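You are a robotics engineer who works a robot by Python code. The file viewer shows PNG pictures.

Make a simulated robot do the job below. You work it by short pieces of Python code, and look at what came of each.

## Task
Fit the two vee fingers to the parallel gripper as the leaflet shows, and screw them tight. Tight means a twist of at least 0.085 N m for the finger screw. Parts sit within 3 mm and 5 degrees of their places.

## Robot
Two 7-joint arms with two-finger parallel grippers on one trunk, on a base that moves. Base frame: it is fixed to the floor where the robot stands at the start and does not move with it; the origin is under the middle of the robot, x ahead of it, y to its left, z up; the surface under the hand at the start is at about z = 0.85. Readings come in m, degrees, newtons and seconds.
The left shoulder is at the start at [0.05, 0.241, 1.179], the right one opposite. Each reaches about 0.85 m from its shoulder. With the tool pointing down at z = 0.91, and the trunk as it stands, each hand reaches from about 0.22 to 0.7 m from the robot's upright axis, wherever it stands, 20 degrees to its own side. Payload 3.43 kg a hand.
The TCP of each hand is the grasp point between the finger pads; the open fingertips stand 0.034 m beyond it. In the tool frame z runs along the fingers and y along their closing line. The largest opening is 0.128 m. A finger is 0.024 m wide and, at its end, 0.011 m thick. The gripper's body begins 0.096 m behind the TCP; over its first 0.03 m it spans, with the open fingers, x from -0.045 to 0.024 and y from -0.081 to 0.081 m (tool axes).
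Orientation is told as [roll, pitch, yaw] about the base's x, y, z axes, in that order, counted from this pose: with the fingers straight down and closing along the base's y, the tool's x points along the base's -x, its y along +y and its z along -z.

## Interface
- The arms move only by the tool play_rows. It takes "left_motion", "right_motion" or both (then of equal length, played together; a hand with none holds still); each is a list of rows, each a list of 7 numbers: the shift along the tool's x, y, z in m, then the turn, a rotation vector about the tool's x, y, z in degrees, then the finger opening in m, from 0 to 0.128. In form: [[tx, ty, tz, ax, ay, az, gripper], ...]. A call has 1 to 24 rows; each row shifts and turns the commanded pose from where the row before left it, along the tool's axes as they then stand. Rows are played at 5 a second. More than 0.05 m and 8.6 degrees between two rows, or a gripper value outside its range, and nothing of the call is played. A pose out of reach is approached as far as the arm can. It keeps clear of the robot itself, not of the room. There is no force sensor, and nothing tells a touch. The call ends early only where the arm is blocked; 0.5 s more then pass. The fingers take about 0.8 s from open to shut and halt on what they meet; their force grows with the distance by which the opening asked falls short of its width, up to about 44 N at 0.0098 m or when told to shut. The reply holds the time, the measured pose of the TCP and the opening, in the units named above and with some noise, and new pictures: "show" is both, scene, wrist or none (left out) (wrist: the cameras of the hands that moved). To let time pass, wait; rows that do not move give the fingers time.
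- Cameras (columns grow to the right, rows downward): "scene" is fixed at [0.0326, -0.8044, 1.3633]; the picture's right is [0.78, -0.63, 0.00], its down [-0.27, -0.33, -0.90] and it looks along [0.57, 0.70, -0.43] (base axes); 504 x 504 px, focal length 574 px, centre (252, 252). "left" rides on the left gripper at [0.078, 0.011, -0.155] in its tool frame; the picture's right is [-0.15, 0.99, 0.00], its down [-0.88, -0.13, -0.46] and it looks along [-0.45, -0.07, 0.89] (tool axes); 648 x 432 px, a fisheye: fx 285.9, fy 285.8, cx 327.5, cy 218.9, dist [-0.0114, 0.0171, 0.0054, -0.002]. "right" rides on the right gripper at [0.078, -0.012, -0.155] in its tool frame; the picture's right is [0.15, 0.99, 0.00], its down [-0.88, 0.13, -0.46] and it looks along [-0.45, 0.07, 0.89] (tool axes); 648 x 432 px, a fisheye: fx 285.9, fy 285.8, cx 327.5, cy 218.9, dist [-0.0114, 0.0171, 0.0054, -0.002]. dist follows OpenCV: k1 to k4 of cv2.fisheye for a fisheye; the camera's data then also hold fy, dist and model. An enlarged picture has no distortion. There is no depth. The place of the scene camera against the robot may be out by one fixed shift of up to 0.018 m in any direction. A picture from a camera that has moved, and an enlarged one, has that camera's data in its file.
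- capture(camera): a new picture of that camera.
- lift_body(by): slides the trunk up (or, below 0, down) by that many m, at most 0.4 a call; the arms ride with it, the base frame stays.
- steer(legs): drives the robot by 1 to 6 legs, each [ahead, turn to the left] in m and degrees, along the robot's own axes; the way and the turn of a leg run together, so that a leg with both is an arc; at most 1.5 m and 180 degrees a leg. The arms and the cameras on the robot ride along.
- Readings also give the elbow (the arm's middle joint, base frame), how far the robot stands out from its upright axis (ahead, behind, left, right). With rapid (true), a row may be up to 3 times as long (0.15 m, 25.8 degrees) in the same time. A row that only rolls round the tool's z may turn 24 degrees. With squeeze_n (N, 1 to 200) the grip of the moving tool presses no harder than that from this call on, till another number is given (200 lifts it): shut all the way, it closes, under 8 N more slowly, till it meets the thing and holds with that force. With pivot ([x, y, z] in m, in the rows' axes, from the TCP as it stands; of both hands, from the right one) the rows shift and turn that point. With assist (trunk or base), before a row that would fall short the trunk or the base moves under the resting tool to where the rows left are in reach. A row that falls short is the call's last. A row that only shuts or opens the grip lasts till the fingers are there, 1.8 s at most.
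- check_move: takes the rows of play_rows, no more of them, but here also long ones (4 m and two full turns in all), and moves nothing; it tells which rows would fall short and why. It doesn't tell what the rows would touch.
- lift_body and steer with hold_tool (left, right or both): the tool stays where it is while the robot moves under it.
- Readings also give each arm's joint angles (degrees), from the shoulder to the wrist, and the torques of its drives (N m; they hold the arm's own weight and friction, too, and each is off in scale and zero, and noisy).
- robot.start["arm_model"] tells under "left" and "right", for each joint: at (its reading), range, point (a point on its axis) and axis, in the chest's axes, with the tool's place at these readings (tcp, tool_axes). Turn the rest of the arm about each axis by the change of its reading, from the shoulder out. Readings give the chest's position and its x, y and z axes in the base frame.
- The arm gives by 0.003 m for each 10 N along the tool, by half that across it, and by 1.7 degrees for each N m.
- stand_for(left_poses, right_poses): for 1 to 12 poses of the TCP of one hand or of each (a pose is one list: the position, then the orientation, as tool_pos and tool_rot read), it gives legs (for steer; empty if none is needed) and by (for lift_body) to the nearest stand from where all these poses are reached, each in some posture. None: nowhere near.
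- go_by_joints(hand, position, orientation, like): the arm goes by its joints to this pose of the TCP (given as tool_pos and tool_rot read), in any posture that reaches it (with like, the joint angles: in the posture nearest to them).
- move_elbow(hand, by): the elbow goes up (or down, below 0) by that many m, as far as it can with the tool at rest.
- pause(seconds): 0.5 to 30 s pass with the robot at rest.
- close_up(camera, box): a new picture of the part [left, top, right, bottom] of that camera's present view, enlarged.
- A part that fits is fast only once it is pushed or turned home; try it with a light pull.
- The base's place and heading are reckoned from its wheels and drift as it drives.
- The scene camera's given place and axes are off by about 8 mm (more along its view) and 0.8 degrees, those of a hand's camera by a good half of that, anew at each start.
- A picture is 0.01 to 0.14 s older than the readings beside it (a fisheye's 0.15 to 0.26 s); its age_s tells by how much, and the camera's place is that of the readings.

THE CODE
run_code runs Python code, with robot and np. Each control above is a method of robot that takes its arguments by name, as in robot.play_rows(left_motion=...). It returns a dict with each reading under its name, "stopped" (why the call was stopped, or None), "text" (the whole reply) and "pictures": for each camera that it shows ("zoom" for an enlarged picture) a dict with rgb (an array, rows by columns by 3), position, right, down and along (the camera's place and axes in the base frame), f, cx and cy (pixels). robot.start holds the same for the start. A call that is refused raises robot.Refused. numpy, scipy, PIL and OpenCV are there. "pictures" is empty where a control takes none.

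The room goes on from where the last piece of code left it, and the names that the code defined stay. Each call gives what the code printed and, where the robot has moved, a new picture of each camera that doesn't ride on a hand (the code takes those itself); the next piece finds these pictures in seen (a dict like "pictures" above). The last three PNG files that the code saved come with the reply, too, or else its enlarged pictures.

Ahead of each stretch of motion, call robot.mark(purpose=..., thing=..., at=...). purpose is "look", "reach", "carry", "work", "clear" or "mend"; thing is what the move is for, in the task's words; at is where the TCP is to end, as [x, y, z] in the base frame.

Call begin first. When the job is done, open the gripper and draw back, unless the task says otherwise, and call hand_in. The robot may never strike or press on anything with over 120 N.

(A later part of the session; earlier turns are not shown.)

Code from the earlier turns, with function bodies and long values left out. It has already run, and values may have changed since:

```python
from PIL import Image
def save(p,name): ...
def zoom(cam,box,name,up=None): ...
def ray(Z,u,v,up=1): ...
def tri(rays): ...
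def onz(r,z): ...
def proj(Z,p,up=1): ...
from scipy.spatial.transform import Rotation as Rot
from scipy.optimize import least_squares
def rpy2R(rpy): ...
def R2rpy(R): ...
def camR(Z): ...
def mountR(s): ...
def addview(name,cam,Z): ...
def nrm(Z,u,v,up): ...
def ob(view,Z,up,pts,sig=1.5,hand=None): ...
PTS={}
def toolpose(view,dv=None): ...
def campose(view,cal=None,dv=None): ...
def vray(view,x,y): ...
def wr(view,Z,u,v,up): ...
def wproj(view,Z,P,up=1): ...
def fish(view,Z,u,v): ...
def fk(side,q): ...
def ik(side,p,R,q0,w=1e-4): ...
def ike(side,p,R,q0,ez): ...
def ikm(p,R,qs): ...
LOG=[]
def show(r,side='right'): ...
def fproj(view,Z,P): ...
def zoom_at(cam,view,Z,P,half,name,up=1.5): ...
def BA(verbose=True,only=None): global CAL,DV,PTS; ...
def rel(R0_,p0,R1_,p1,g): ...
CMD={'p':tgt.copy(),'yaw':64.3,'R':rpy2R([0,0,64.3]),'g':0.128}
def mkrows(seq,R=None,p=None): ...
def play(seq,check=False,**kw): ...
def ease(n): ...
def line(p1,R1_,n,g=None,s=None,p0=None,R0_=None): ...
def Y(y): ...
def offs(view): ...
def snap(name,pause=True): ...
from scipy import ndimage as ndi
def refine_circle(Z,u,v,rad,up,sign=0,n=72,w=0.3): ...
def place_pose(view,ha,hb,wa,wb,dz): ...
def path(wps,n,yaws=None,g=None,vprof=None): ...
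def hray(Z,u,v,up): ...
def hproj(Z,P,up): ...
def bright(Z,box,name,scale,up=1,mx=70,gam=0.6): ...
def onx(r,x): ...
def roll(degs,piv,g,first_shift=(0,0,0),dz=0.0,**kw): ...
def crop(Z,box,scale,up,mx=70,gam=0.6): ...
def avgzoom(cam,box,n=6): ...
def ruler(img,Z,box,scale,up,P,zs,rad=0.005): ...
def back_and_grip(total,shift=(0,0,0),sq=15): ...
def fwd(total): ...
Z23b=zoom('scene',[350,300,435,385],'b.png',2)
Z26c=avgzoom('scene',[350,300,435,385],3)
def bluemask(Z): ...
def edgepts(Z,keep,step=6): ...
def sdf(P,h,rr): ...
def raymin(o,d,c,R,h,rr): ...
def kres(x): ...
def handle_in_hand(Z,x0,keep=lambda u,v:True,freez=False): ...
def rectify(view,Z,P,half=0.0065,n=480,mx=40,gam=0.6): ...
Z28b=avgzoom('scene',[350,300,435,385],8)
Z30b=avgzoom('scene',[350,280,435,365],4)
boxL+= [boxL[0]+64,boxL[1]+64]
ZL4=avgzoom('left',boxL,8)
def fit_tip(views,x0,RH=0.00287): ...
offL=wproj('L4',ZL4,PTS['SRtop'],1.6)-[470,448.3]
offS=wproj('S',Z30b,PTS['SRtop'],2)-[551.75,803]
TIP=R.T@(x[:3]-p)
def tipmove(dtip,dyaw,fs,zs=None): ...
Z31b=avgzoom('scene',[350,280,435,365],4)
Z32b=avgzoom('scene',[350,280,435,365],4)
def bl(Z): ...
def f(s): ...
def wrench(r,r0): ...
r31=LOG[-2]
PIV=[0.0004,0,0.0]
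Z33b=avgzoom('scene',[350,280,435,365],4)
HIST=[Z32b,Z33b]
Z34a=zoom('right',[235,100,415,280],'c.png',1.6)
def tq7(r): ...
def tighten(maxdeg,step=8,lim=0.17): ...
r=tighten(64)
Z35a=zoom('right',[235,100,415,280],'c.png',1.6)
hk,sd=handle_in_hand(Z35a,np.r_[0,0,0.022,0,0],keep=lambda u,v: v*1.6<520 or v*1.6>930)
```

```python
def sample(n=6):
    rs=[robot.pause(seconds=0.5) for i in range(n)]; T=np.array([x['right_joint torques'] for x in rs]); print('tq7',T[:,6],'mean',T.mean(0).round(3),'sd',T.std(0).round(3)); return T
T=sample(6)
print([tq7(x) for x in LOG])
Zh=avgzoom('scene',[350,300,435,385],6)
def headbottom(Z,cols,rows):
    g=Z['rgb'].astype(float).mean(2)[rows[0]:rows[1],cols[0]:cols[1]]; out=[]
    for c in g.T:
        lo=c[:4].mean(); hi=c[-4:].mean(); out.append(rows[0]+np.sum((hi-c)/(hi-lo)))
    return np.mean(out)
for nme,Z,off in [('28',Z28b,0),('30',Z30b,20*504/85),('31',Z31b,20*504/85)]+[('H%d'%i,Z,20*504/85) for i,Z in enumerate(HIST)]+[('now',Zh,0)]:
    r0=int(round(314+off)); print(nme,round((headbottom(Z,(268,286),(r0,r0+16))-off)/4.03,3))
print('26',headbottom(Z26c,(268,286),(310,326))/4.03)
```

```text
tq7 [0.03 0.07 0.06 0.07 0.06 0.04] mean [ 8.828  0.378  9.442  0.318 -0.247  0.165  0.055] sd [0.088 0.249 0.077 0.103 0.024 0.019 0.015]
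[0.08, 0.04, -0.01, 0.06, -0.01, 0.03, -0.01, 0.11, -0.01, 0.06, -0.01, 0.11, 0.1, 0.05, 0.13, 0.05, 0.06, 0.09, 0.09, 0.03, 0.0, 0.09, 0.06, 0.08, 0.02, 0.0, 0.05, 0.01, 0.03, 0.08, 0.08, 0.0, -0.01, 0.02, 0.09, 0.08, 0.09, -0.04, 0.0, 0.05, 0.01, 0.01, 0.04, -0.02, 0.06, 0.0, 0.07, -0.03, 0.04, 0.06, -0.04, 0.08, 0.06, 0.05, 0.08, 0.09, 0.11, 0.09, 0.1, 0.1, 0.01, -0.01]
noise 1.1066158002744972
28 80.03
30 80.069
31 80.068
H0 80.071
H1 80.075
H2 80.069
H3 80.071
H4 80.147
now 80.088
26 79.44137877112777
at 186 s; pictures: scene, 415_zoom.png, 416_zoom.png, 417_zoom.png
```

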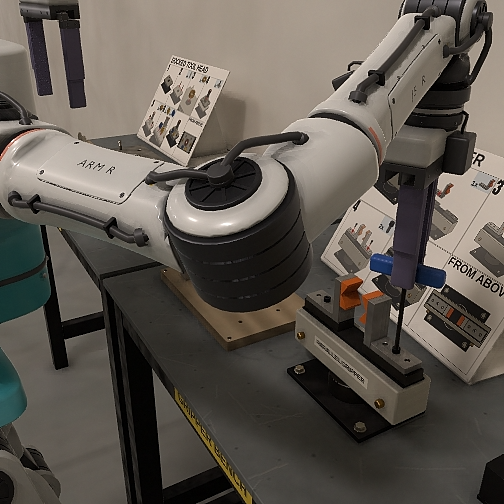

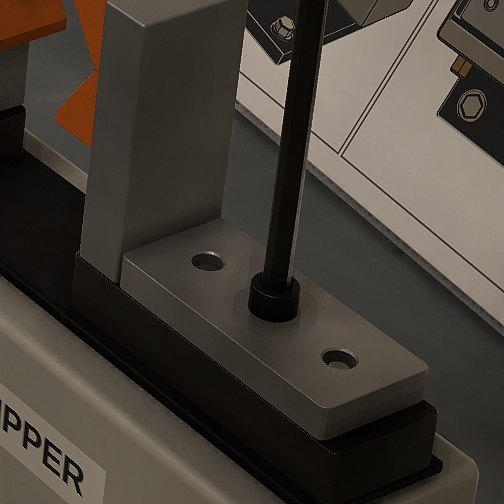

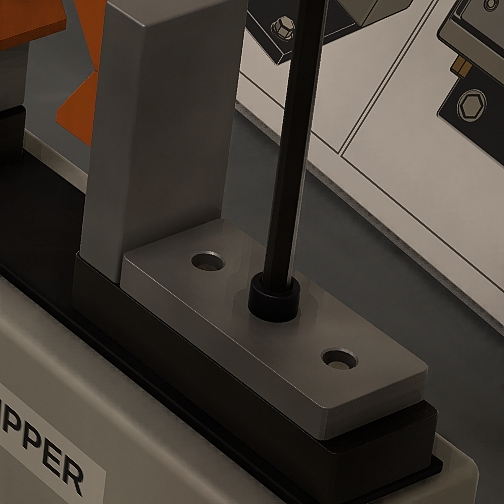

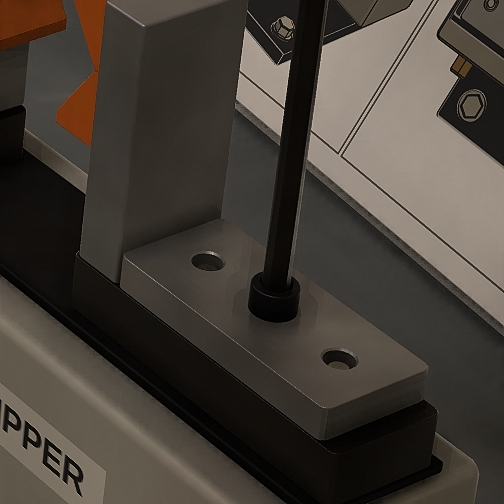

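```python
def reg(Za,Zb,reg_,init=(0.3,0.0)):
    a=ndi.gaussian_filter(Za['rgb'].astype(float).mean(2),0.8); b=ndi.gaussian_filter(Zb['rgb'].astype(float).mean(2),0.8)
    l,t,rr,bb=reg_; yy,xx=np.mgrid[t:bb,l:rr]
    f=lambda s:(ndi.map_coordinates(a,[yy-s[0],xx+0.125*s[0]],order=3)*s[1]-b[yy,xx]).ravel()
    return least_squares(f,[init[0],1.0],diff_step=None,x_scale=[1,0.1]).x[0]/4.03
print('front rim',[round(reg(HIST[0],Z,(256,409,282,420)),3) for Z in HIST],'bottom',[round(reg(HIST[0],Z,(256,430,292,445)),3) for Z in HIST])
print('28->now',reg(Z28b,Zh,(256,291,282,302)),reg(Z28b,Zh,(256,311,292,326)),'26->28',reg(Z26c,Z28b,(262,311,286,326),(3,0)))
r=tighten(40,lim=0.15)
HIST.append(avgzoom('scene',[350,280,435,365],3))
print('front rim',[round(reg(HIST[0],Z,(256,409,282,420)),3) for Z in HIST],'bottom',[round(reg(HIST[0],Z,(256,430,292,445)),3) for Z in HIST])
Image.fromarray(np.hstack([crop(Z,[490,740,610,890],8,2,mx=50) for Z in HIST[-2:]])).save('b.png')
```

```text
front rim [np.float64(0.0), np.float64(-0.004), np.float64(-0.004), np.float64(-0.01), np.float64(0.131)] bottom [np.float64(0.0), np.float64(-0.004), np.float64(-0.007), np.float64(-0.008), np.float64(0.129)]
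28->now 0.21456497046191964 0.1180179204946961 26->28 0.5884342260639736
t 186.9 stop None pos [0.5023, -0.491, 1.0872] rot [0.1, 0.1, -80.0] w 0.0152
   q [83.7, 80.1, -60.5, 94.9, 91.1, -113.1, 94.9] tq [8.32, 0.1, 9.51, 0.19, -0.02, -0.03, 0.09] chest [0.1084, 0.0004, 1.2029] base [0.108, 0.002, 0.2]
   err mm [ 1.09  0.08 -0.9 ] deg [ 0.12 -0.08 -0.  ] ["right joints allow a turn about the tool's z of: [70.0, -260.0]"]
   F [ 0.2 -0.  -0.2] tq7 0.09 turned 8
t 187.5 stop None pos [0.5026, -0.4913, 1.0878] rot [-0.1, 0.5, -88.1] w 0.0152
   q [83.5, 79.8, -60.2, 94.3, 91.1, -113.4, 102.7] tq [9.23, 0.5, 10.58, 0.15, -0.27, 0.17, 0.08] chest [0.1085, 0.0003, 1.2028] base [0.108, 0.0021, 0.2]
   err mm [ 1.45 -0.22 -0.3 ] deg [ 0.5   0.12 -0.1 ] ["right joints allow a turn about the tool's z of: [60.0, -270.0]"]
   F [-0.5  0.6 -2.9] tq7 0.08 turned 16
t 188.2 stop None pos [0.5014, -0.4902, 1.0876] rot [-0.1, 0.1, -95.9] w 0.0152
   q [83.2, 79.8, -59.9, 94.7, 90.9, -113.4, 110.9] tq [8.62, 0.45, 9.54, 0.8, -0.14, 0.02, 0.1] chest [0.1085, 0.0004, 1.2029] base [0.108, 0.002, 0.2]
   err mm [ 0.31  0.88 -0.5 ] deg [0.11 0.09 0.1 ] ["right joints allow a turn about the tool's z of: [60.0, -280.0]"]
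   F [-0.   0.3 -0.6] tq7 0.1 turned 24
t 189.1 stop None pos [0.5012, -0.4903, 1.0875] rot [-0.1, 0.1, -104.4] w 0.0152
   q [82.9, 79.9, -59.6, 94.8, 90.9, -113.4, 119.3] tq [8.19, 0.69, 9.32, 0.82, -0.04, 0.05, 0.09] chest [0.1084, 0.0004, 1.2029] base [0.108, 0.002, 0.2]
   err mm [ 0.16  0.77 -0.6 ] deg [ 0.12  0.07 -0.4 ] ["right joints allow a turn about the tool's z of: [50.0, -290.0]"]
   F [-0.  -0.   0.4] tq7 0.09 turned 32
t 189.9 stop None pos [0.5012, -0.4904, 1.0875] rot [-0.2, 0.2, -112.4] w 0.0152
   q [82.7, 79.8, -59.3, 94.7, 90.9, -113.5, 127.2] tq [9.35, 0.63, 10.1, 0.56, -0.05, 0.02, 0.01] chest [0.1085, 0.0003, 1.2028] base [0.108, 0.002, 0.2]
   err mm [ 0.21  0.66 -0.6 ] deg [ 0.26  0.11 -0.4 ] ["right joints allow a turn about the tool's z of: [40.0, -300.0]"]
   F [ 0.1  0.1 -2.6] tq7 0.01 turned 40
noise 1.1073724807060497
front rim [np.float64(0.0), np.float64(-0.004), np.float64(-0.004), np.float64(-0.01), np.float64(0.131), np.float64(0.243)] bottom [np.float64(0.0), np.float64(-0.004), np.float64(-0.007), np.float64(-0.008), np.float64(0.129), np.float64(0.232)]
at 190 s; pictures: scene, b.png
```

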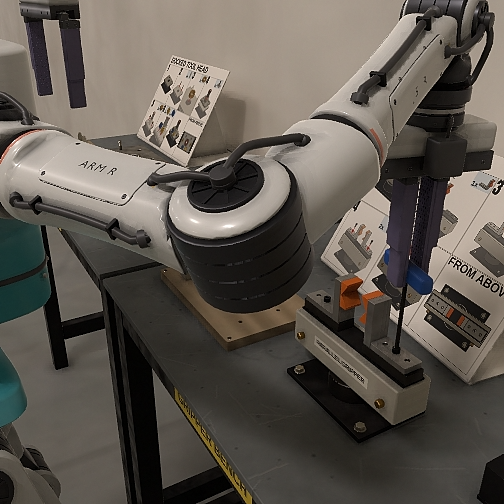

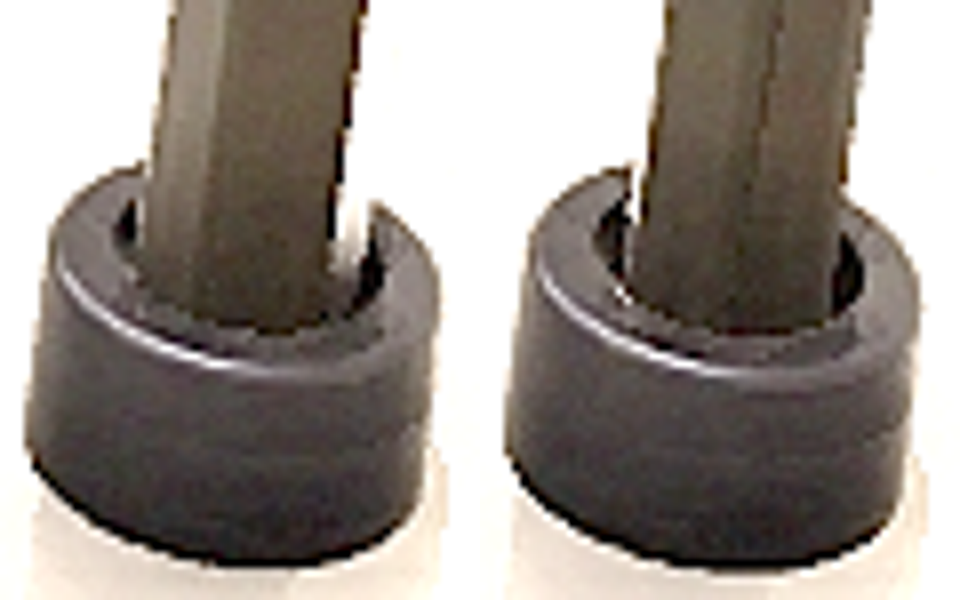

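```python
Z=HIST[-1]; bx=np.array([490,740,610,890])
im=ruler(crop(Z,bx,12,2,mx=60),Z,bx,12,2,PTS['FR_h2'],[0.0,0.006],rad=0.0049)
Zq=Z23b; bq=bx-[0,237,0,237]
im2=ruler(crop(Zq,bq,12,2,mx=90),Zq,bq,12,2,PTS['FR_h2'],[0.0],rad=0.0036)
Image.fromarray(np.hstack([im[:880],im2[:880]])).save('a.png')
r=tighten(36,step=9,lim=0.15)
HIST.append(avgzoom('scene',[350,280,435,365],3))
print('front rim',[round(reg(HIST[0],Z,(256,409,282,420)),3) for Z in HIST[3:]],'bottom',[round(reg(HIST[0],Z,(256,430,292,445)),3) for Z in HIST[3:]])
```

```text
t 190.8 stop None pos [0.5013, -0.4906, 1.0875] rot [-0.3, 0.3, -121.3] w 0.0152
   q [82.4, 79.7, -58.9, 94.5, 90.9, -113.6, 136.0] tq [9.29, 0.6, 9.28, 0.24, -0.2, 0.07, 0.0] chest [0.1083, 0.0005, 1.2029] base [0.1079, 0.0021, 0.2]
   err mm [ 0.37  0.43 -0.6 ] deg [ 0.41  0.1  -0.3 ] ["right joints allow a turn about the tool's z of: [30.0, -300.0]"]
   F [-0.2  0.5 -0.9] tq7 0.0 turned 9
t 191.9 stop None pos [0.5017, -0.4899, 1.0876] rot [-0.3, -0.1, -130.2] w 0.0152
   q [82.2, 79.5, -58.6, 94.6, 90.6, -114.0, 145.1] tq [10.36, 0.46, 10.26, 0.12, -0.26, 0.15, 0.02] chest [0.1084, 0.0003, 1.2029] base [0.1079, 0.002, 0.2]
   err mm [ 0.82  1.09 -0.5 ] deg [ 0.12  0.29 -0.2 ] ["right joints allow a turn about the tool's z of: [20.0, -310.0]"]
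   F [-0.5  0.6 -3.9] tq7 0.02 turned 18
t 192.6 stop None pos [0.5013, -0.4907, 1.0876] rot [-0.4, 0.2, -139.2] w 0.0152
   q [81.8, 79.7, -58.2, 94.5, 90.9, -113.8, 153.9] tq [9.44, 0.76, 11.02, -0.03, -0.46, -0.05, 0.06] chest [0.1085, 0.0004, 1.2029] base [0.108, 0.0021, 0.2]
   err mm [ 0.47  0.25 -0.5 ] deg [ 0.43  0.11 -0.2 ] ["right joints allow a turn about the tool's z of: [10.0, -320.0]"]
   F [-0.1  1.3 -4.3] tq7 0.06 turned 27
t 193.3 stop None pos [0.5011, -0.4904, 1.0877] rot [-0.4, 0.1, -148.1] w 0.0152
   q [81.5, 79.7, -57.9, 94.7, 90.8, -113.8, 163.1] tq [9.26, 1.21, 10.62, 0.44, -0.11, 0.14, 0.01] chest [0.1085, 0.0001, 1.2029] base [0.108, 0.002, 0.2]
   err mm [ 0.3  0.5 -0.4] deg [ 0.39  0.13 -0.1 ] ["right joints allow a turn about the tool's z of: [0.0, -330.0]"]
   F [-0.3  0.2 -3.3] tq7 0.01 turned 36
noise 1.1091030271690692
front rim [np.float64(-0.01), np.float64(0.131), np.float64(0.243), np.float64(0.347)] bottom [np.float64(-0.008), np.float64(0.129), np.float64(0.232), np.float64(0.327)]
at 193 s; pictures: scene, a.png
```

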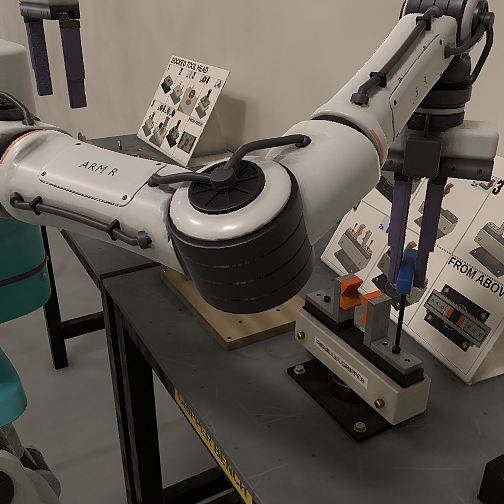

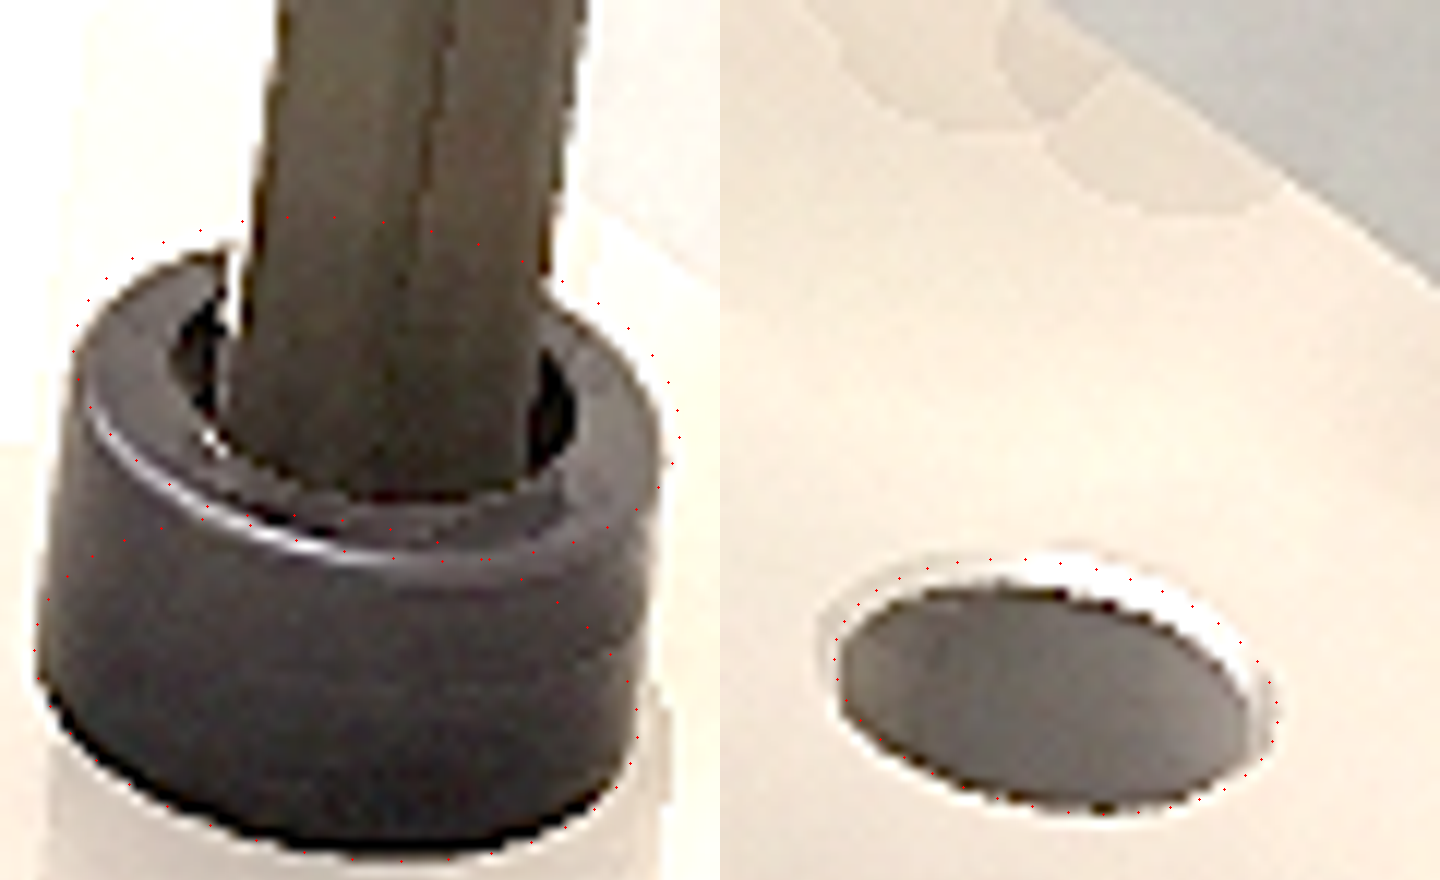

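```python
r=roll([1,0.8,0.5,0.35,0.2,0.1,0.05],PIV,0.0)
T=sample(6)
Z36a=zoom('right',[235,100,415,280],'c.png',1.6)
hk,sd=handle_in_hand(Z36a,np.r_[0,0,0.022,0,0],keep=lambda u,v: v*1.6<520 or v*1.6>930); print(hk*[1000,1000,1000,1,1],sd)
HIST.append(avgzoom('scene',[350,280,435,365],3))
print('front rim',[round(reg(HIST[0],Z,(256,409,282,420)),3) for Z in HIST[3:]],'bottom',[round(reg(HIST[0],Z,(256,430,292,445)),3) for Z in HIST[3:]])
Z=HIST[-1]; Image.fromarray(ruler(crop(Z,bx,12,2,mx=60),Z,bx,12,2,PTS['FR_h2'],[0.0],rad=0.0049)).save('a.png')
```

```text
t 194.8 stop None pos [0.5022, -0.4895, 1.0884] rot [0.0, 0.1, -150.9] w 0.0152
   q [81.4, 79.8, -57.8, 95.0, 90.7, -113.7, 166.0] tq [8.26, 1.09, 9.52, 0.46, -0.12, 0.15, -0.01] chest [0.1084, 0.0004, 1.2029] base [0.108, 0.002, 0.2]
   err mm [1.41 1.38 0.3 ] deg [ 0.05 -0.09  0.1 ] ["right joints allow a turn about the tool's z of: [0.0, -330.0]"]
tq7 [0.03 0.05 0.03 0.05 0.06 0.03] mean [ 8.673  0.793  9.252  0.57  -0.032  0.057  0.042] sd [0.107 0.086 0.045 0.073 0.021 0.015 0.012]
[ 0.0016 -0.2224 22.0372  0.2602  2.0655] 0.5203937841023373
noise 1.109201018969395
front rim [np.float64(-0.01), np.float64(0.131), np.float64(0.243), np.float64(0.347), np.float64(0.36)] bottom [np.float64(-0.008), np.float64(0.129), np.float64(0.232), np.float64(0.327), np.float64(0.337)]
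at 198 s; pictures: scene, c.png, a.png
```

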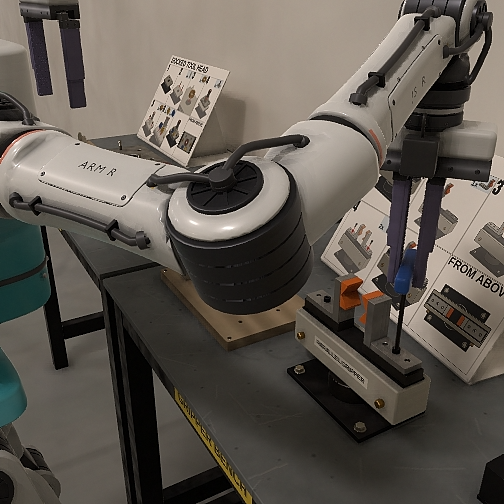

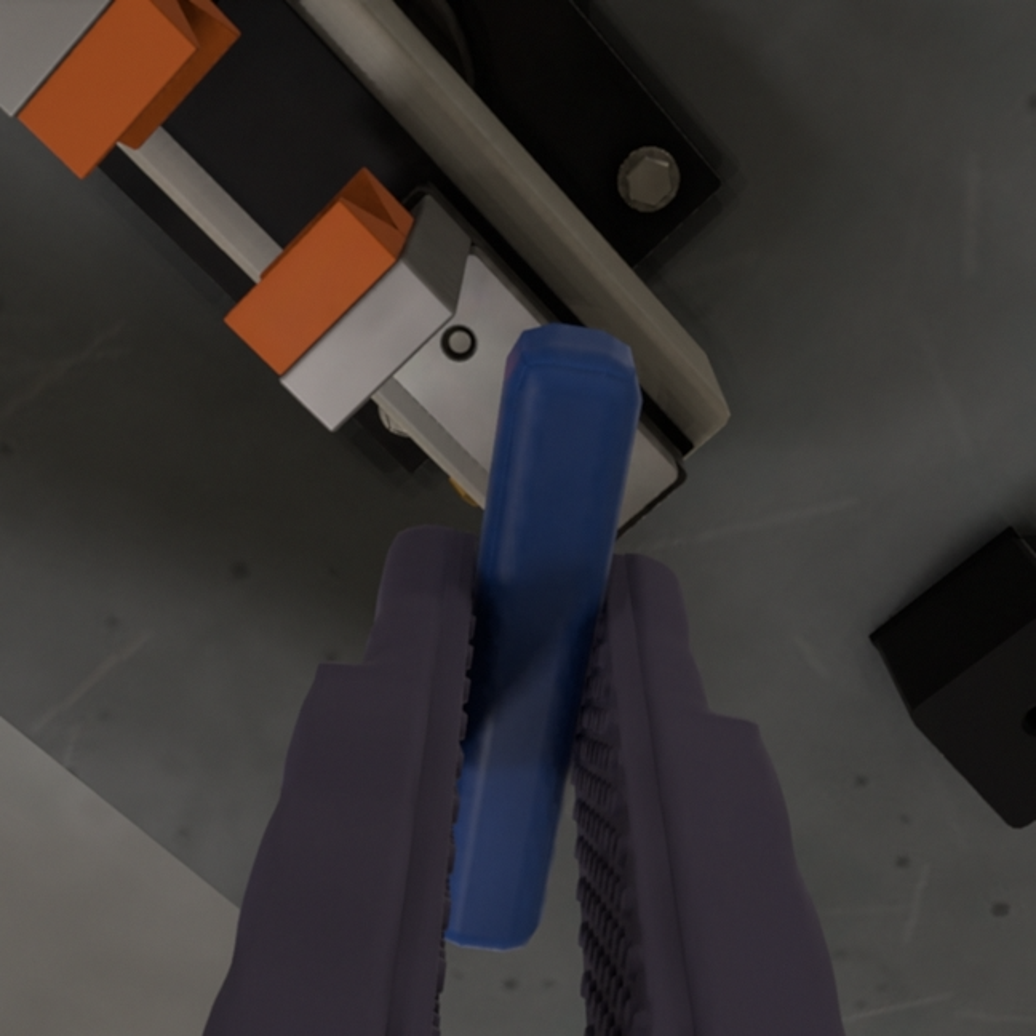

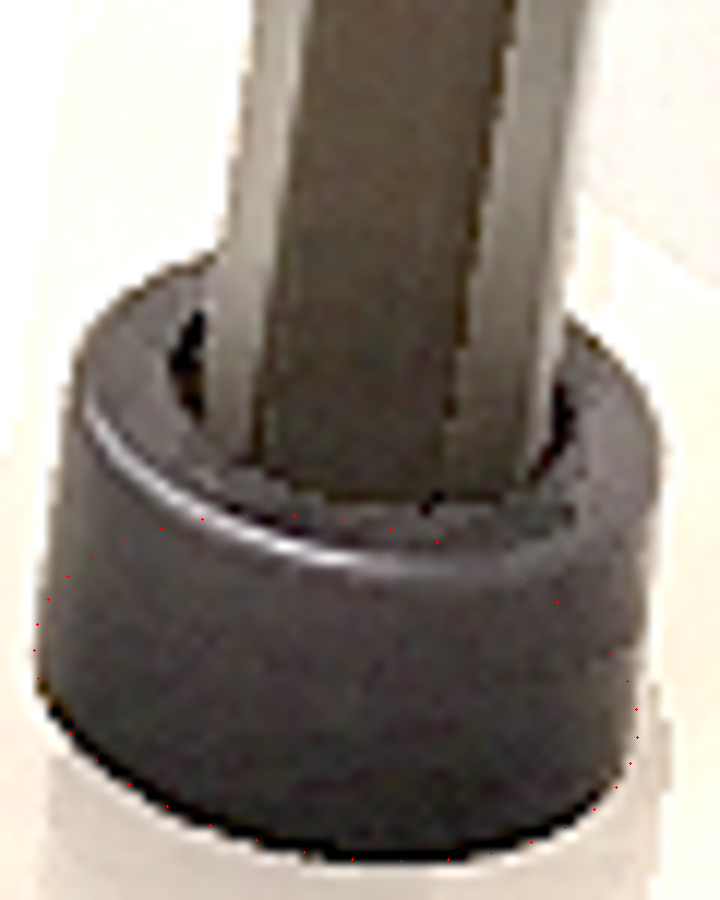

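```python
def lift_and_back(total,up=0.0052):
    n=int(np.ceil((total-3-14-14-6)/23.5)); degs=[-2,-1,0,-14]+[-(total-37)/n]*n+[-14,-6]
    zs=[0.1*up,0.5*up,0.4*up]+[0]*(len(degs)-3)
    R=CMD['R'].copy(); piv=np.array(PIV); P=CMD['p']+R@piv; rows=[]
    for a,z in zip(degs,zs):
        rows.append([0,0,-float(z),0,0,float(a),0.0]); P=P+R@[0,0,-z]; R=R@Rot.from_euler('z',a,degrees=True).as_matrix()
    r=robot.play_rows(right_motion=rows,pivot=PIV); CMD['R']=R; CMD['p']=P-R@piv; show(r)
    if r['stopped']: print(r['text'])
    return r
r=lift_and_back(309)
R37=snap('R37')
Z37b=avgzoom('scene',[350,280,435,365],4); Image.fromarray(crop(Z37b,[480,700,620,890],8,2,mx=50)).save('b.png')
ZL7=avgzoom('left',boxL,8); Image.fromarray(crop(ZL7,[368,400,528,512],10,1.6,mx=60)).save('a.png')
```

```text
t 201.8 stop None pos [0.5008, -0.49, 1.0943] rot [-0.1, -0.1, 157.9] w 0.0152
   q [76.7, 78.7, -51.1, 94.6, 89.6, -116.0, -142.9] tq [8.49, 1.2, 9.43, 0.46, 0.03, 0.07, 0.02] chest [0.1084, 0.0004, 1.2029] base [0.108, 0.002, 0.2]
R37 [ 0.5013 -0.4897  1.0929] [ -0.16  -0.02 157.83] vs cmd mm [ 0.58  0.84 -0.41] [ 0.15 -0.04 -0.17]
noise 1.108059596843348
noise 1.1050525577858494
at 202 s; pictures: scene, b.png, a.png
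```

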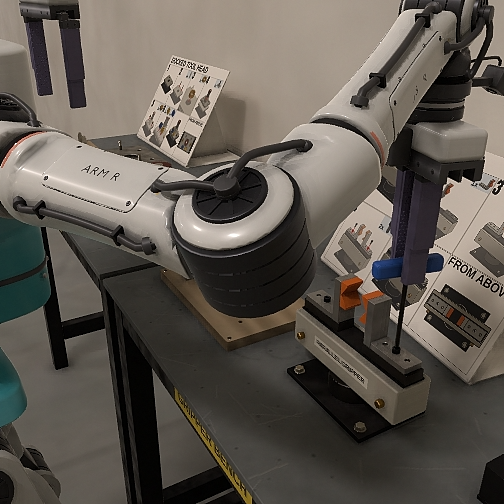

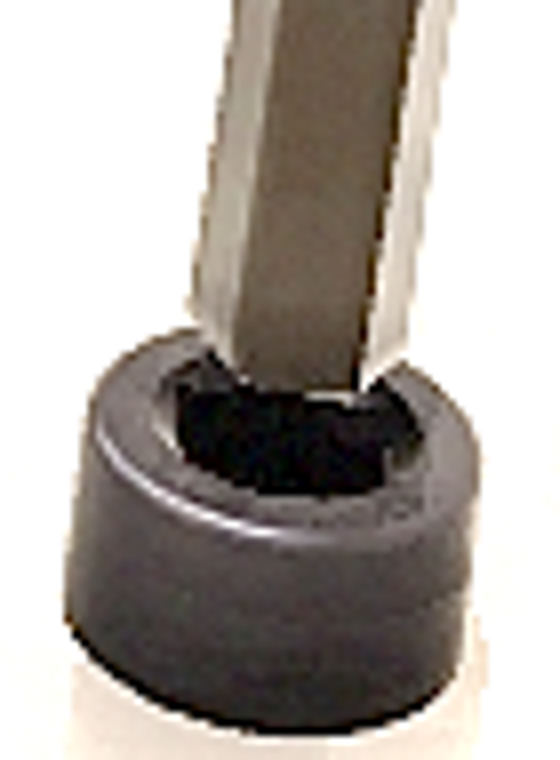

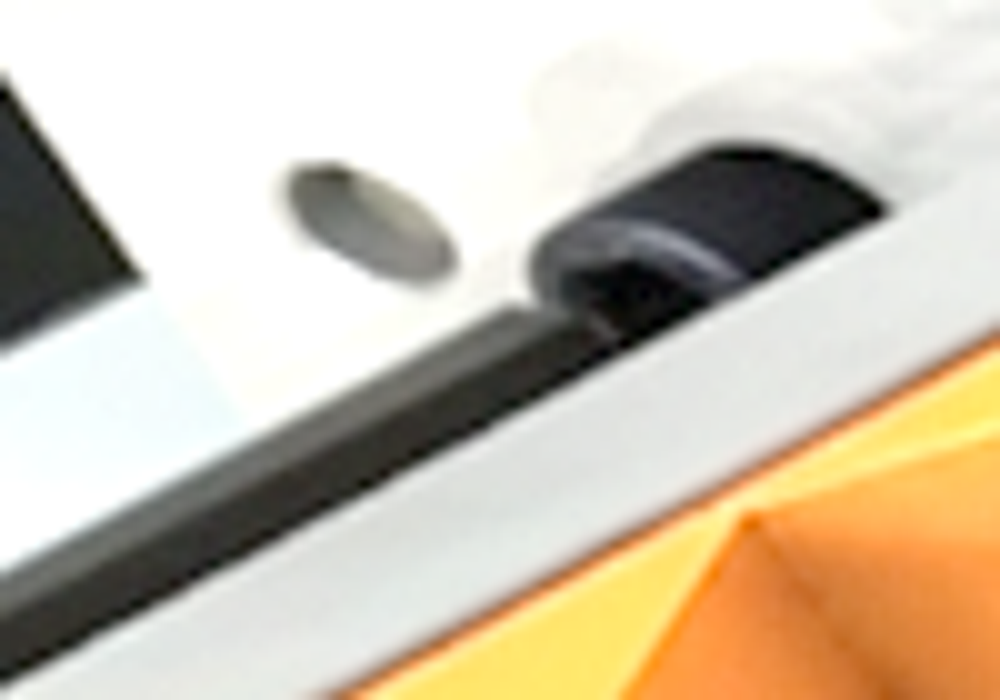

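```python
SR2=PTS['SRtop']-[0,0,0.00036]
Z37b=avgzoom('scene',[350,280,435,365],8)
Image.fromarray(np.hstack([rectify('S',Z30b,PTS['SRtop'],mx=30),rectify('S',Z37b,SR2,mx=30)])).save('a.png')
Image.fromarray(np.hstack([rectify('L4',ZL4,PTS['SRtop'],mx=45),rectify('L4',ZL7,SR2,mx=45),rectify('L4',ZL4,PTS['SLtop'],mx=45)])).save('b.png')
x,f=fit_tip([('S',Z37b,2,offS,[(527.8,778.5),(539,795.5),(569.8,800.5),(582,786)]),('L4',ZL4,1.6,offL,[(450,448),(461,451.5)])],PTS['SRtop']+[0,0,0.002]); print(x,f,(x[:3]-SR2)*1000)
```

```text
noise 1.1076723718718349
[ 0.5015 -0.4894  0.9653  6.2301] [-1.8629 -0.2549  0.795  -1.0397 -0.2944 -1.6439  3.1695  0.9813 -0.1874 -2.8247  1.0205 -3.8901] [-0.0462 -0.1464  2.8995]
at 202 s; pictures: a.png, b.png
```

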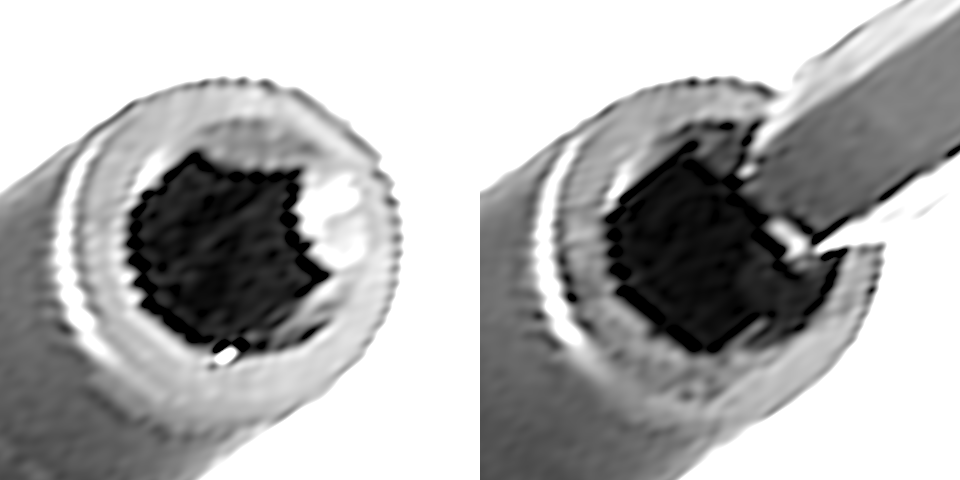

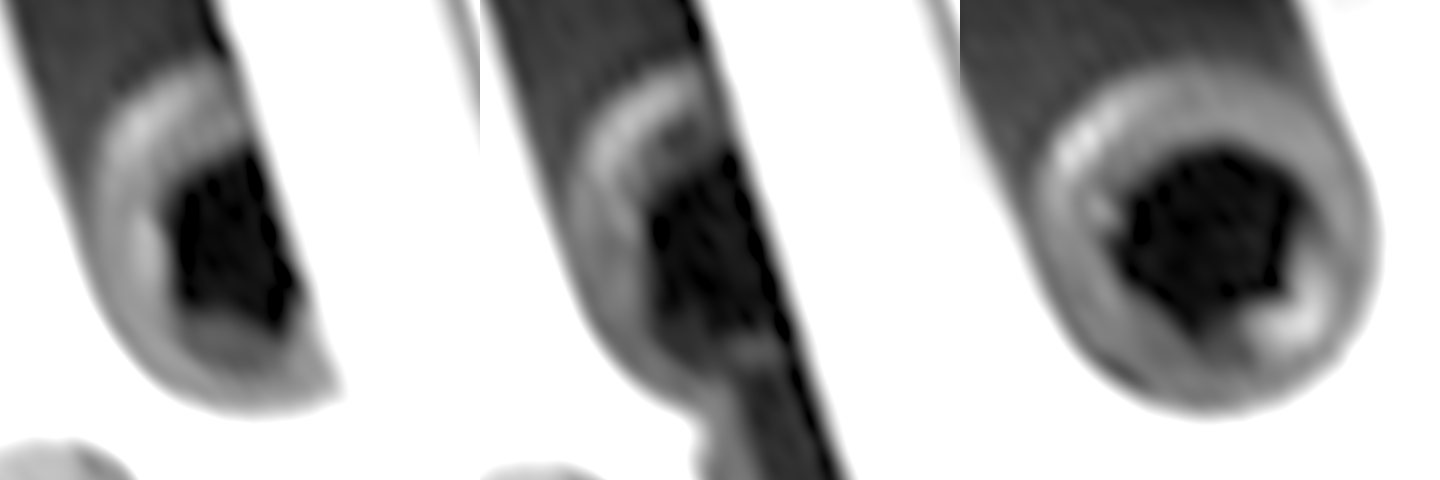

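```python
r=play(tipmove([0,0.0001,-0.0059],0,[1,1,1,1],[0.25,0.55,0.85,1])); F=wrench(r,r31); print(F)
if F[2]<4:
    r=tighten(60,step=10,lim=0.15)
HIST.append(avgzoom('scene',[350,280,435,365],3))
print('front rim',[round(reg(HIST[0],Z,(256,409,282,420),(1.5,0)),3) for Z in HIST[3:]],'bottom',[round(reg(HIST[0],Z,(256,430,292,445),(1.5,0)),3) for Z in HIST[3:]])
Z=HIST[-1]; Image.fromarray(ruler(crop(Z,bx,12,2,mx=60),Z,bx,12,2,PTS['FR_h2'],[0.0],rad=0.0049)).save('a.png')
```

```text
t 203.4 stop None pos [0.5012, -0.4909, 1.0879] rot [-0.1, -0.2, 157.8] w 0.0152
   q [75.9, 79.2, -51.3, 95.0, 89.7, -114.8, -142.8] tq [9.26, 1.45, 9.52, 0.35, -0.09, -0.18, 0.0] chest [0.1085, 0.0004, 1.2029] base [0.108, 0.002, 0.2]
   err mm [ 0.43 -0.46  0.5 ] deg [ 0.17  0.15 -0.2 ]
[ 0.6  0.4 -2. ]
t 204.3 stop None pos [0.5017, -0.4911, 1.088] rot [-0.3, -0.3, 148.0] w 0.0152
   q [75.7, 78.9, -51.0, 94.5, 89.6, -115.1, -133.2] tq [8.47, 2.33, 9.52, -0.04, -0.64, 0.02, 0.02] chest [0.1084, 0.0009, 1.2029] base [0.1079, 0.0021, 0.2]
   err mm [ 0.9  -0.73  0.6 ] deg [ 0.41  0.1  -0.  ] ["right joints allow a turn about the tool's z of: [300.0, -40.0]"]
   F [-0.4  1.9 -0.5] tq7 0.02 turned 10
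t 205.2 stop None pos [0.5017, -0.491, 1.088] rot [-0.2, -0.4, 137.6] w 0.0152
   q [75.3, 78.9, -50.6, 94.6, 89.6, -115.2, -122.9] tq [8.66, 2.74, 8.96, 0.81, -0.58, -0.22, 0.1] chest [0.1085, 0.0007, 1.2029] base [0.108, 0.002, 0.2]
   err mm [ 0.86 -0.68  0.6 ] deg [ 0.42  0.16 -0.4 ] ["right joints allow a turn about the tool's z of: [290.0, -50.0]"]
   F [ 0.3  1.8 -0.4] tq7 0.1 turned 20
t 206.0 stop None pos [0.5012, -0.4905, 1.088] rot [-0.2, -0.1, 127.9] w 0.0152
   q [75.0, 79.1, -50.3, 95.1, 89.5, -115.0, -112.9] tq [8.77, 2.14, 8.96, 0.19, -0.31, -0.57, 0.09] chest [0.1084, 0.0007, 1.2029] base [0.1079, 0.0021, 0.2]
   err mm [ 0.31 -0.23  0.6 ] deg [ 0.2 -0.1 -0.1] ["right joints allow a turn about the tool's z of: [280.0, -60.0]"]
   F [ 1.4  1.3 -1.1] tq7 0.09 turned 30
t 206.8 stop None pos [0.501, -0.491, 1.0879] rot [-0.4, -0.3, 117.8] w 0.0152
   q [74.7, 79.2, -49.9, 95.0, 89.7, -114.9, -102.9] tq [8.35, 1.93, 8.92, 0.28, -0.35, -0.33, 0.04] chest [0.1083, 0.0005, 1.2029] base [0.108, 0.002, 0.2]
   err mm [ 0.05 -0.77  0.5 ] deg [ 0.45 -0.21 -0.2 ] ["right joints allow a turn about the tool's z of: [270.0, -70.0]"]
   F [0.8 1.2 0. ] tq7 0.04 turned 40
t 207.6 stop None pos [0.5013, -0.491, 1.0879] rot [-0.2, -0.4, 108.1] w 0.0152
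   q [74.5, 79.0, -49.5, 94.9, 89.6, -115.1, -93.2] tq [9.01, 2.56, 9.96, 0.31, -0.32, -0.26, 0.02] chest [0.1085, 0.0003, 1.2028] base [0.108, 0.002, 0.2]
   err mm [ 0.29 -0.8   0.5 ] deg [ 0.44 -0.07  0.1 ] ["right joints allow a turn about the tool's z of: [260.0, -80.0]"]
   F [ 0.6  1.1 -2.8] tq7 0.02 turned 50
t 208.5 stop None pos [0.5016, -0.4907, 1.088] rot [0.0, -0.4, 97.8] w 0.0152
   q [74.2, 78.8, -49.2, 94.8, 89.3, -115.4, -82.9] tq [10.34, 2.3, 10.15, 0.0, -0.6, -0.19, 0.01] chest [0.1082, 0.0003, 1.2029] base [0.1079, 0.002, 0.2]
   err mm [ 0.52 -0.51  0.6 ] deg [ 0.4   0.05 -0.2 ] ["right joints allow a turn about the tool's z of: [250.0, -90.0]"]
   F [ 0.2  1.9 -4.5] tq7 0.01 turned 60
noise 1.1079299412785857
front rim [np.float64(-0.01), np.float64(0.131), np.float64(0.243), np.float64(0.347), np.float64(0.36), np.float64(0.504)] bottom [np.float64(-0.008), np.float64(0.129), np.float64(0.232), np.float64(0.327), np.float64(0.337), np.float64(0.394)]
at 208 s; pictures: scene, a.png
```

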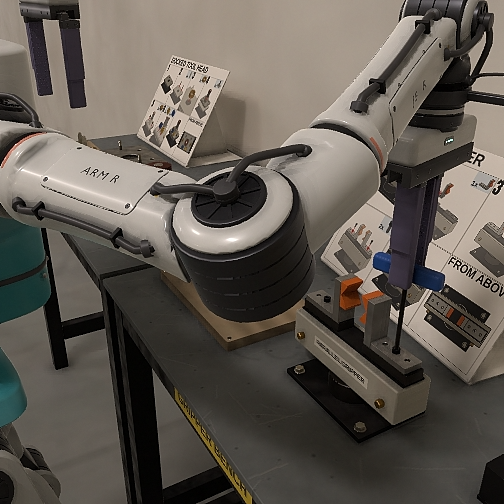

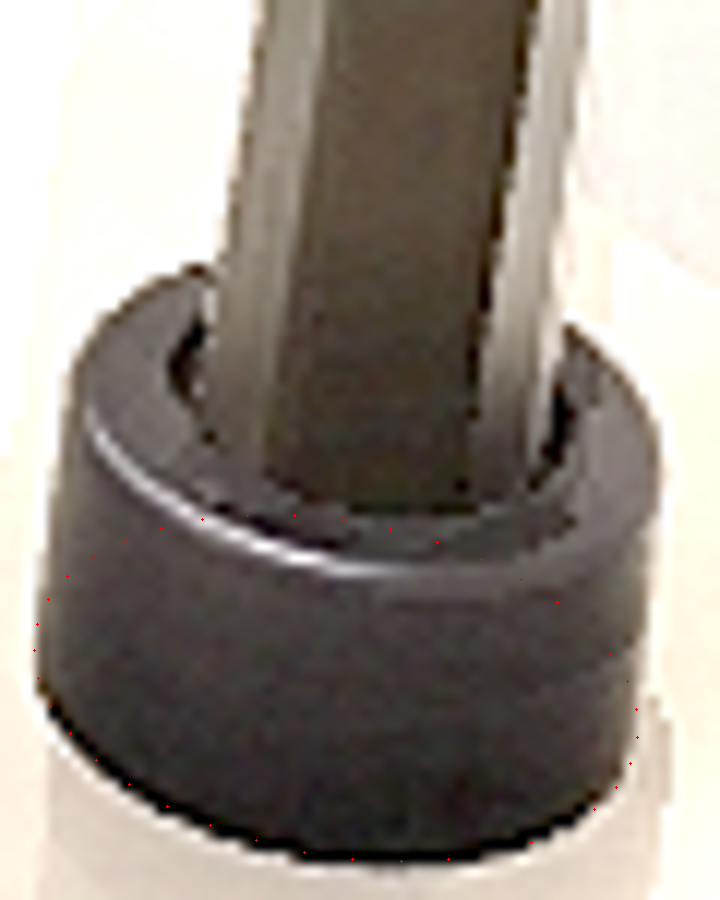

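```python
def creep(total,shift=(0,0,0)):
    fr=np.array([0.14,0.26,0.26,0.18,0.09,0.045,0.018,0.007]); r=roll(list(total*fr/fr.sum()),PIV,0.0,first_shift=shift)
    print('   F',wrench(r,r31)); T=sample(3); return r,T
def depth():
    HIST.append(avgzoom('scene',[350,280,435,365],2)); Z=HIST[-1]
    print('   depth rim',round(reg(HIST[0],Z,(256,409,282,421),(2,0)),3),'bottom',round(reg(HIST[0],Z,(256,430,292,445),(1.5,0)),3))
r,T=creep(20,(0.0001,0.0006,0)); depth()
if T[:,6].mean()<0.1 and tq7(r)<0.15:
    r,T=creep(20); depth()
```

```text
t 210.1 stop None pos [0.5029, -0.4896, 1.0864] rot [0.2, 0.1, 77.9] w 0.0152
   q [73.8, 78.3, -48.6, 94.9, 88.8, -115.8, -62.7] tq [9.27, 1.98, 9.61, 0.37, -0.19, 0.33, 0.04] chest [0.1082, 0.0005, 1.2029] base [0.1079, 0.002, 0.2]
   err mm [ 1.58 -0.01 -1.  ] deg [-0.06  0.22 -0.1 ] ["right joints allow a turn about the tool's z of: [230.0, -110.0]"]
   F [-0.8  0.3 -1.4]
tq7 [0.04 0.04 0.05] mean [ 9.16   1.93   9.507  0.587 -0.277  0.34   0.043] sd [0.059 0.127 0.119 0.111 0.017 0.016 0.005]
noise 1.1070148024958517
   depth rim 0.526 bottom 0.397
t 213.4 stop None pos [0.5029, -0.4898, 1.0863] rot [0.1, 0.1, 57.9] w 0.0152
   q [73.2, 78.4, -47.9, 95.0, 88.7, -115.8, -42.8] tq [8.35, 2.44, 9.32, 0.68, -0.05, 0.04, 0.18] chest [0.1084, 0.0005, 1.2029] base [0.108, 0.002, 0.2]
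   err mm [ 1.45 -0.15 -1.1 ] deg [-0.03  0.14 -0.1 ] ["right joints allow a turn about the tool's z of: [210.0, -130.0]"]
   F [ 0.1  0.1 -0.5]
tq7 [0.12 0.12 0.13] mean [ 8.777  1.82   9.017  0.637 -0.083 -0.037  0.123] sd [0.054 0.033 0.09  0.037 0.017 0.009 0.005]
noise 1.1090538199936748
   depth rim 0.528 bottom 0.395
at 215 s; pictures: scene, 488_zoom.png, 493_zoom.png, 494_zoom.png
```

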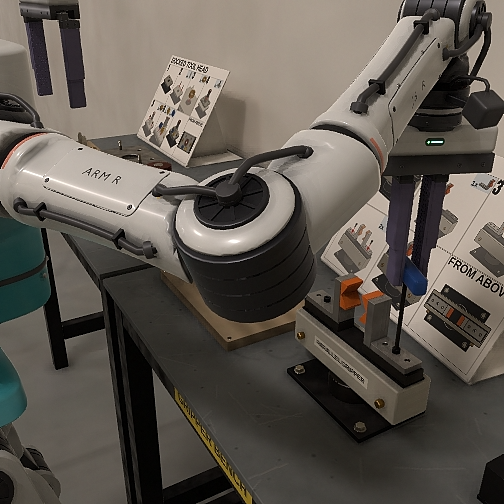

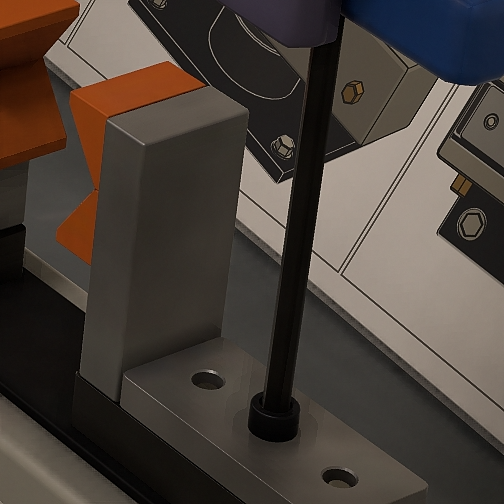

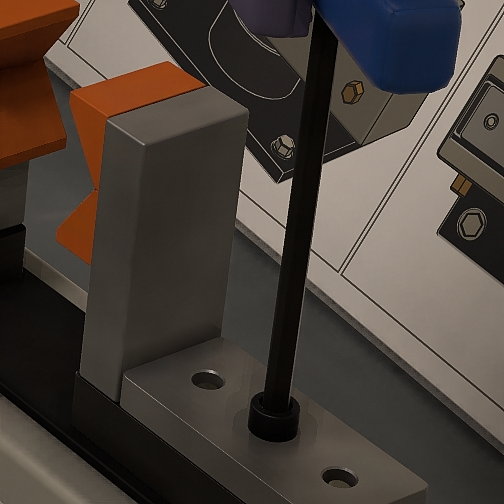

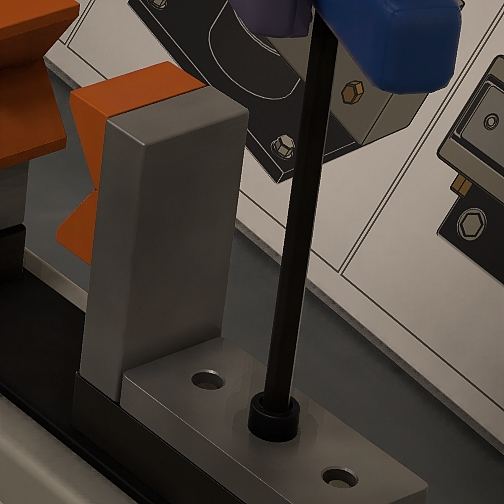

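```python
def creep(total,shift=(0,0,0),n=3):
    fr=np.array([0.3,0.35,0.2,0.1,0.05]) if total<=10 else np.array([0.14,0.26,0.26,0.18,0.09,0.045,0.018,0.007])
    r=roll(list(total*fr/fr.sum()),PIV,0.0,first_shift=shift)
    print('   F',wrench(r,r31)); T=sample(n); return r,T
r,T=creep(5); depth()
Z38a=zoom('right',[235,100,415,280],'c.png',1.6)
hk,sd=handle_in_hand(Z38a,np.r_[0,0,0.022,0,0],keep=lambda u,v: v*1.6<520 or v*1.6>930); print(hk*[1000,1000,1000,1,1],sd)
Image.fromarray(np.hstack([crop(Z,[490,740,610,890],6,2,mx=50) for Z in HIST[-3:]])).save('b.png')
```

```text
t 216.3 stop None pos [0.5033, -0.4896, 1.0862] rot [0.0, 0.2, 52.9] w 0.0152
   q [73.1, 78.1, -47.8, 94.9, 88.5, -116.1, -37.6] tq [10.06, 1.91, 9.76, 0.33, -0.15, 0.01, 0.21] chest [0.1085, 0.0002, 1.2028] base [0.108, 0.002, 0.2]
   err mm [ 1.82  0.07 -1.2 ] deg [-0.16  0.12 -0.1 ] ["right joints allow a turn about the tool's z of: [210.0, -130.0]"]
   F [ 0.   0.4 -3.3]
tq7 [0.12 0.11 0.11] mean [ 9.727  2.327 10.25   0.537 -0.113  0.037  0.113] sd [0.151 0.153 0.033 0.103 0.012 0.029 0.005]
noise 1.1112512627242876
   depth rim 0.53 bottom 0.394
[ 0.3288  0.6062 22.0017 -0.683   0.018 ] 0.29320668308791514
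at 218 s; pictures: scene, c.png, b.png
```

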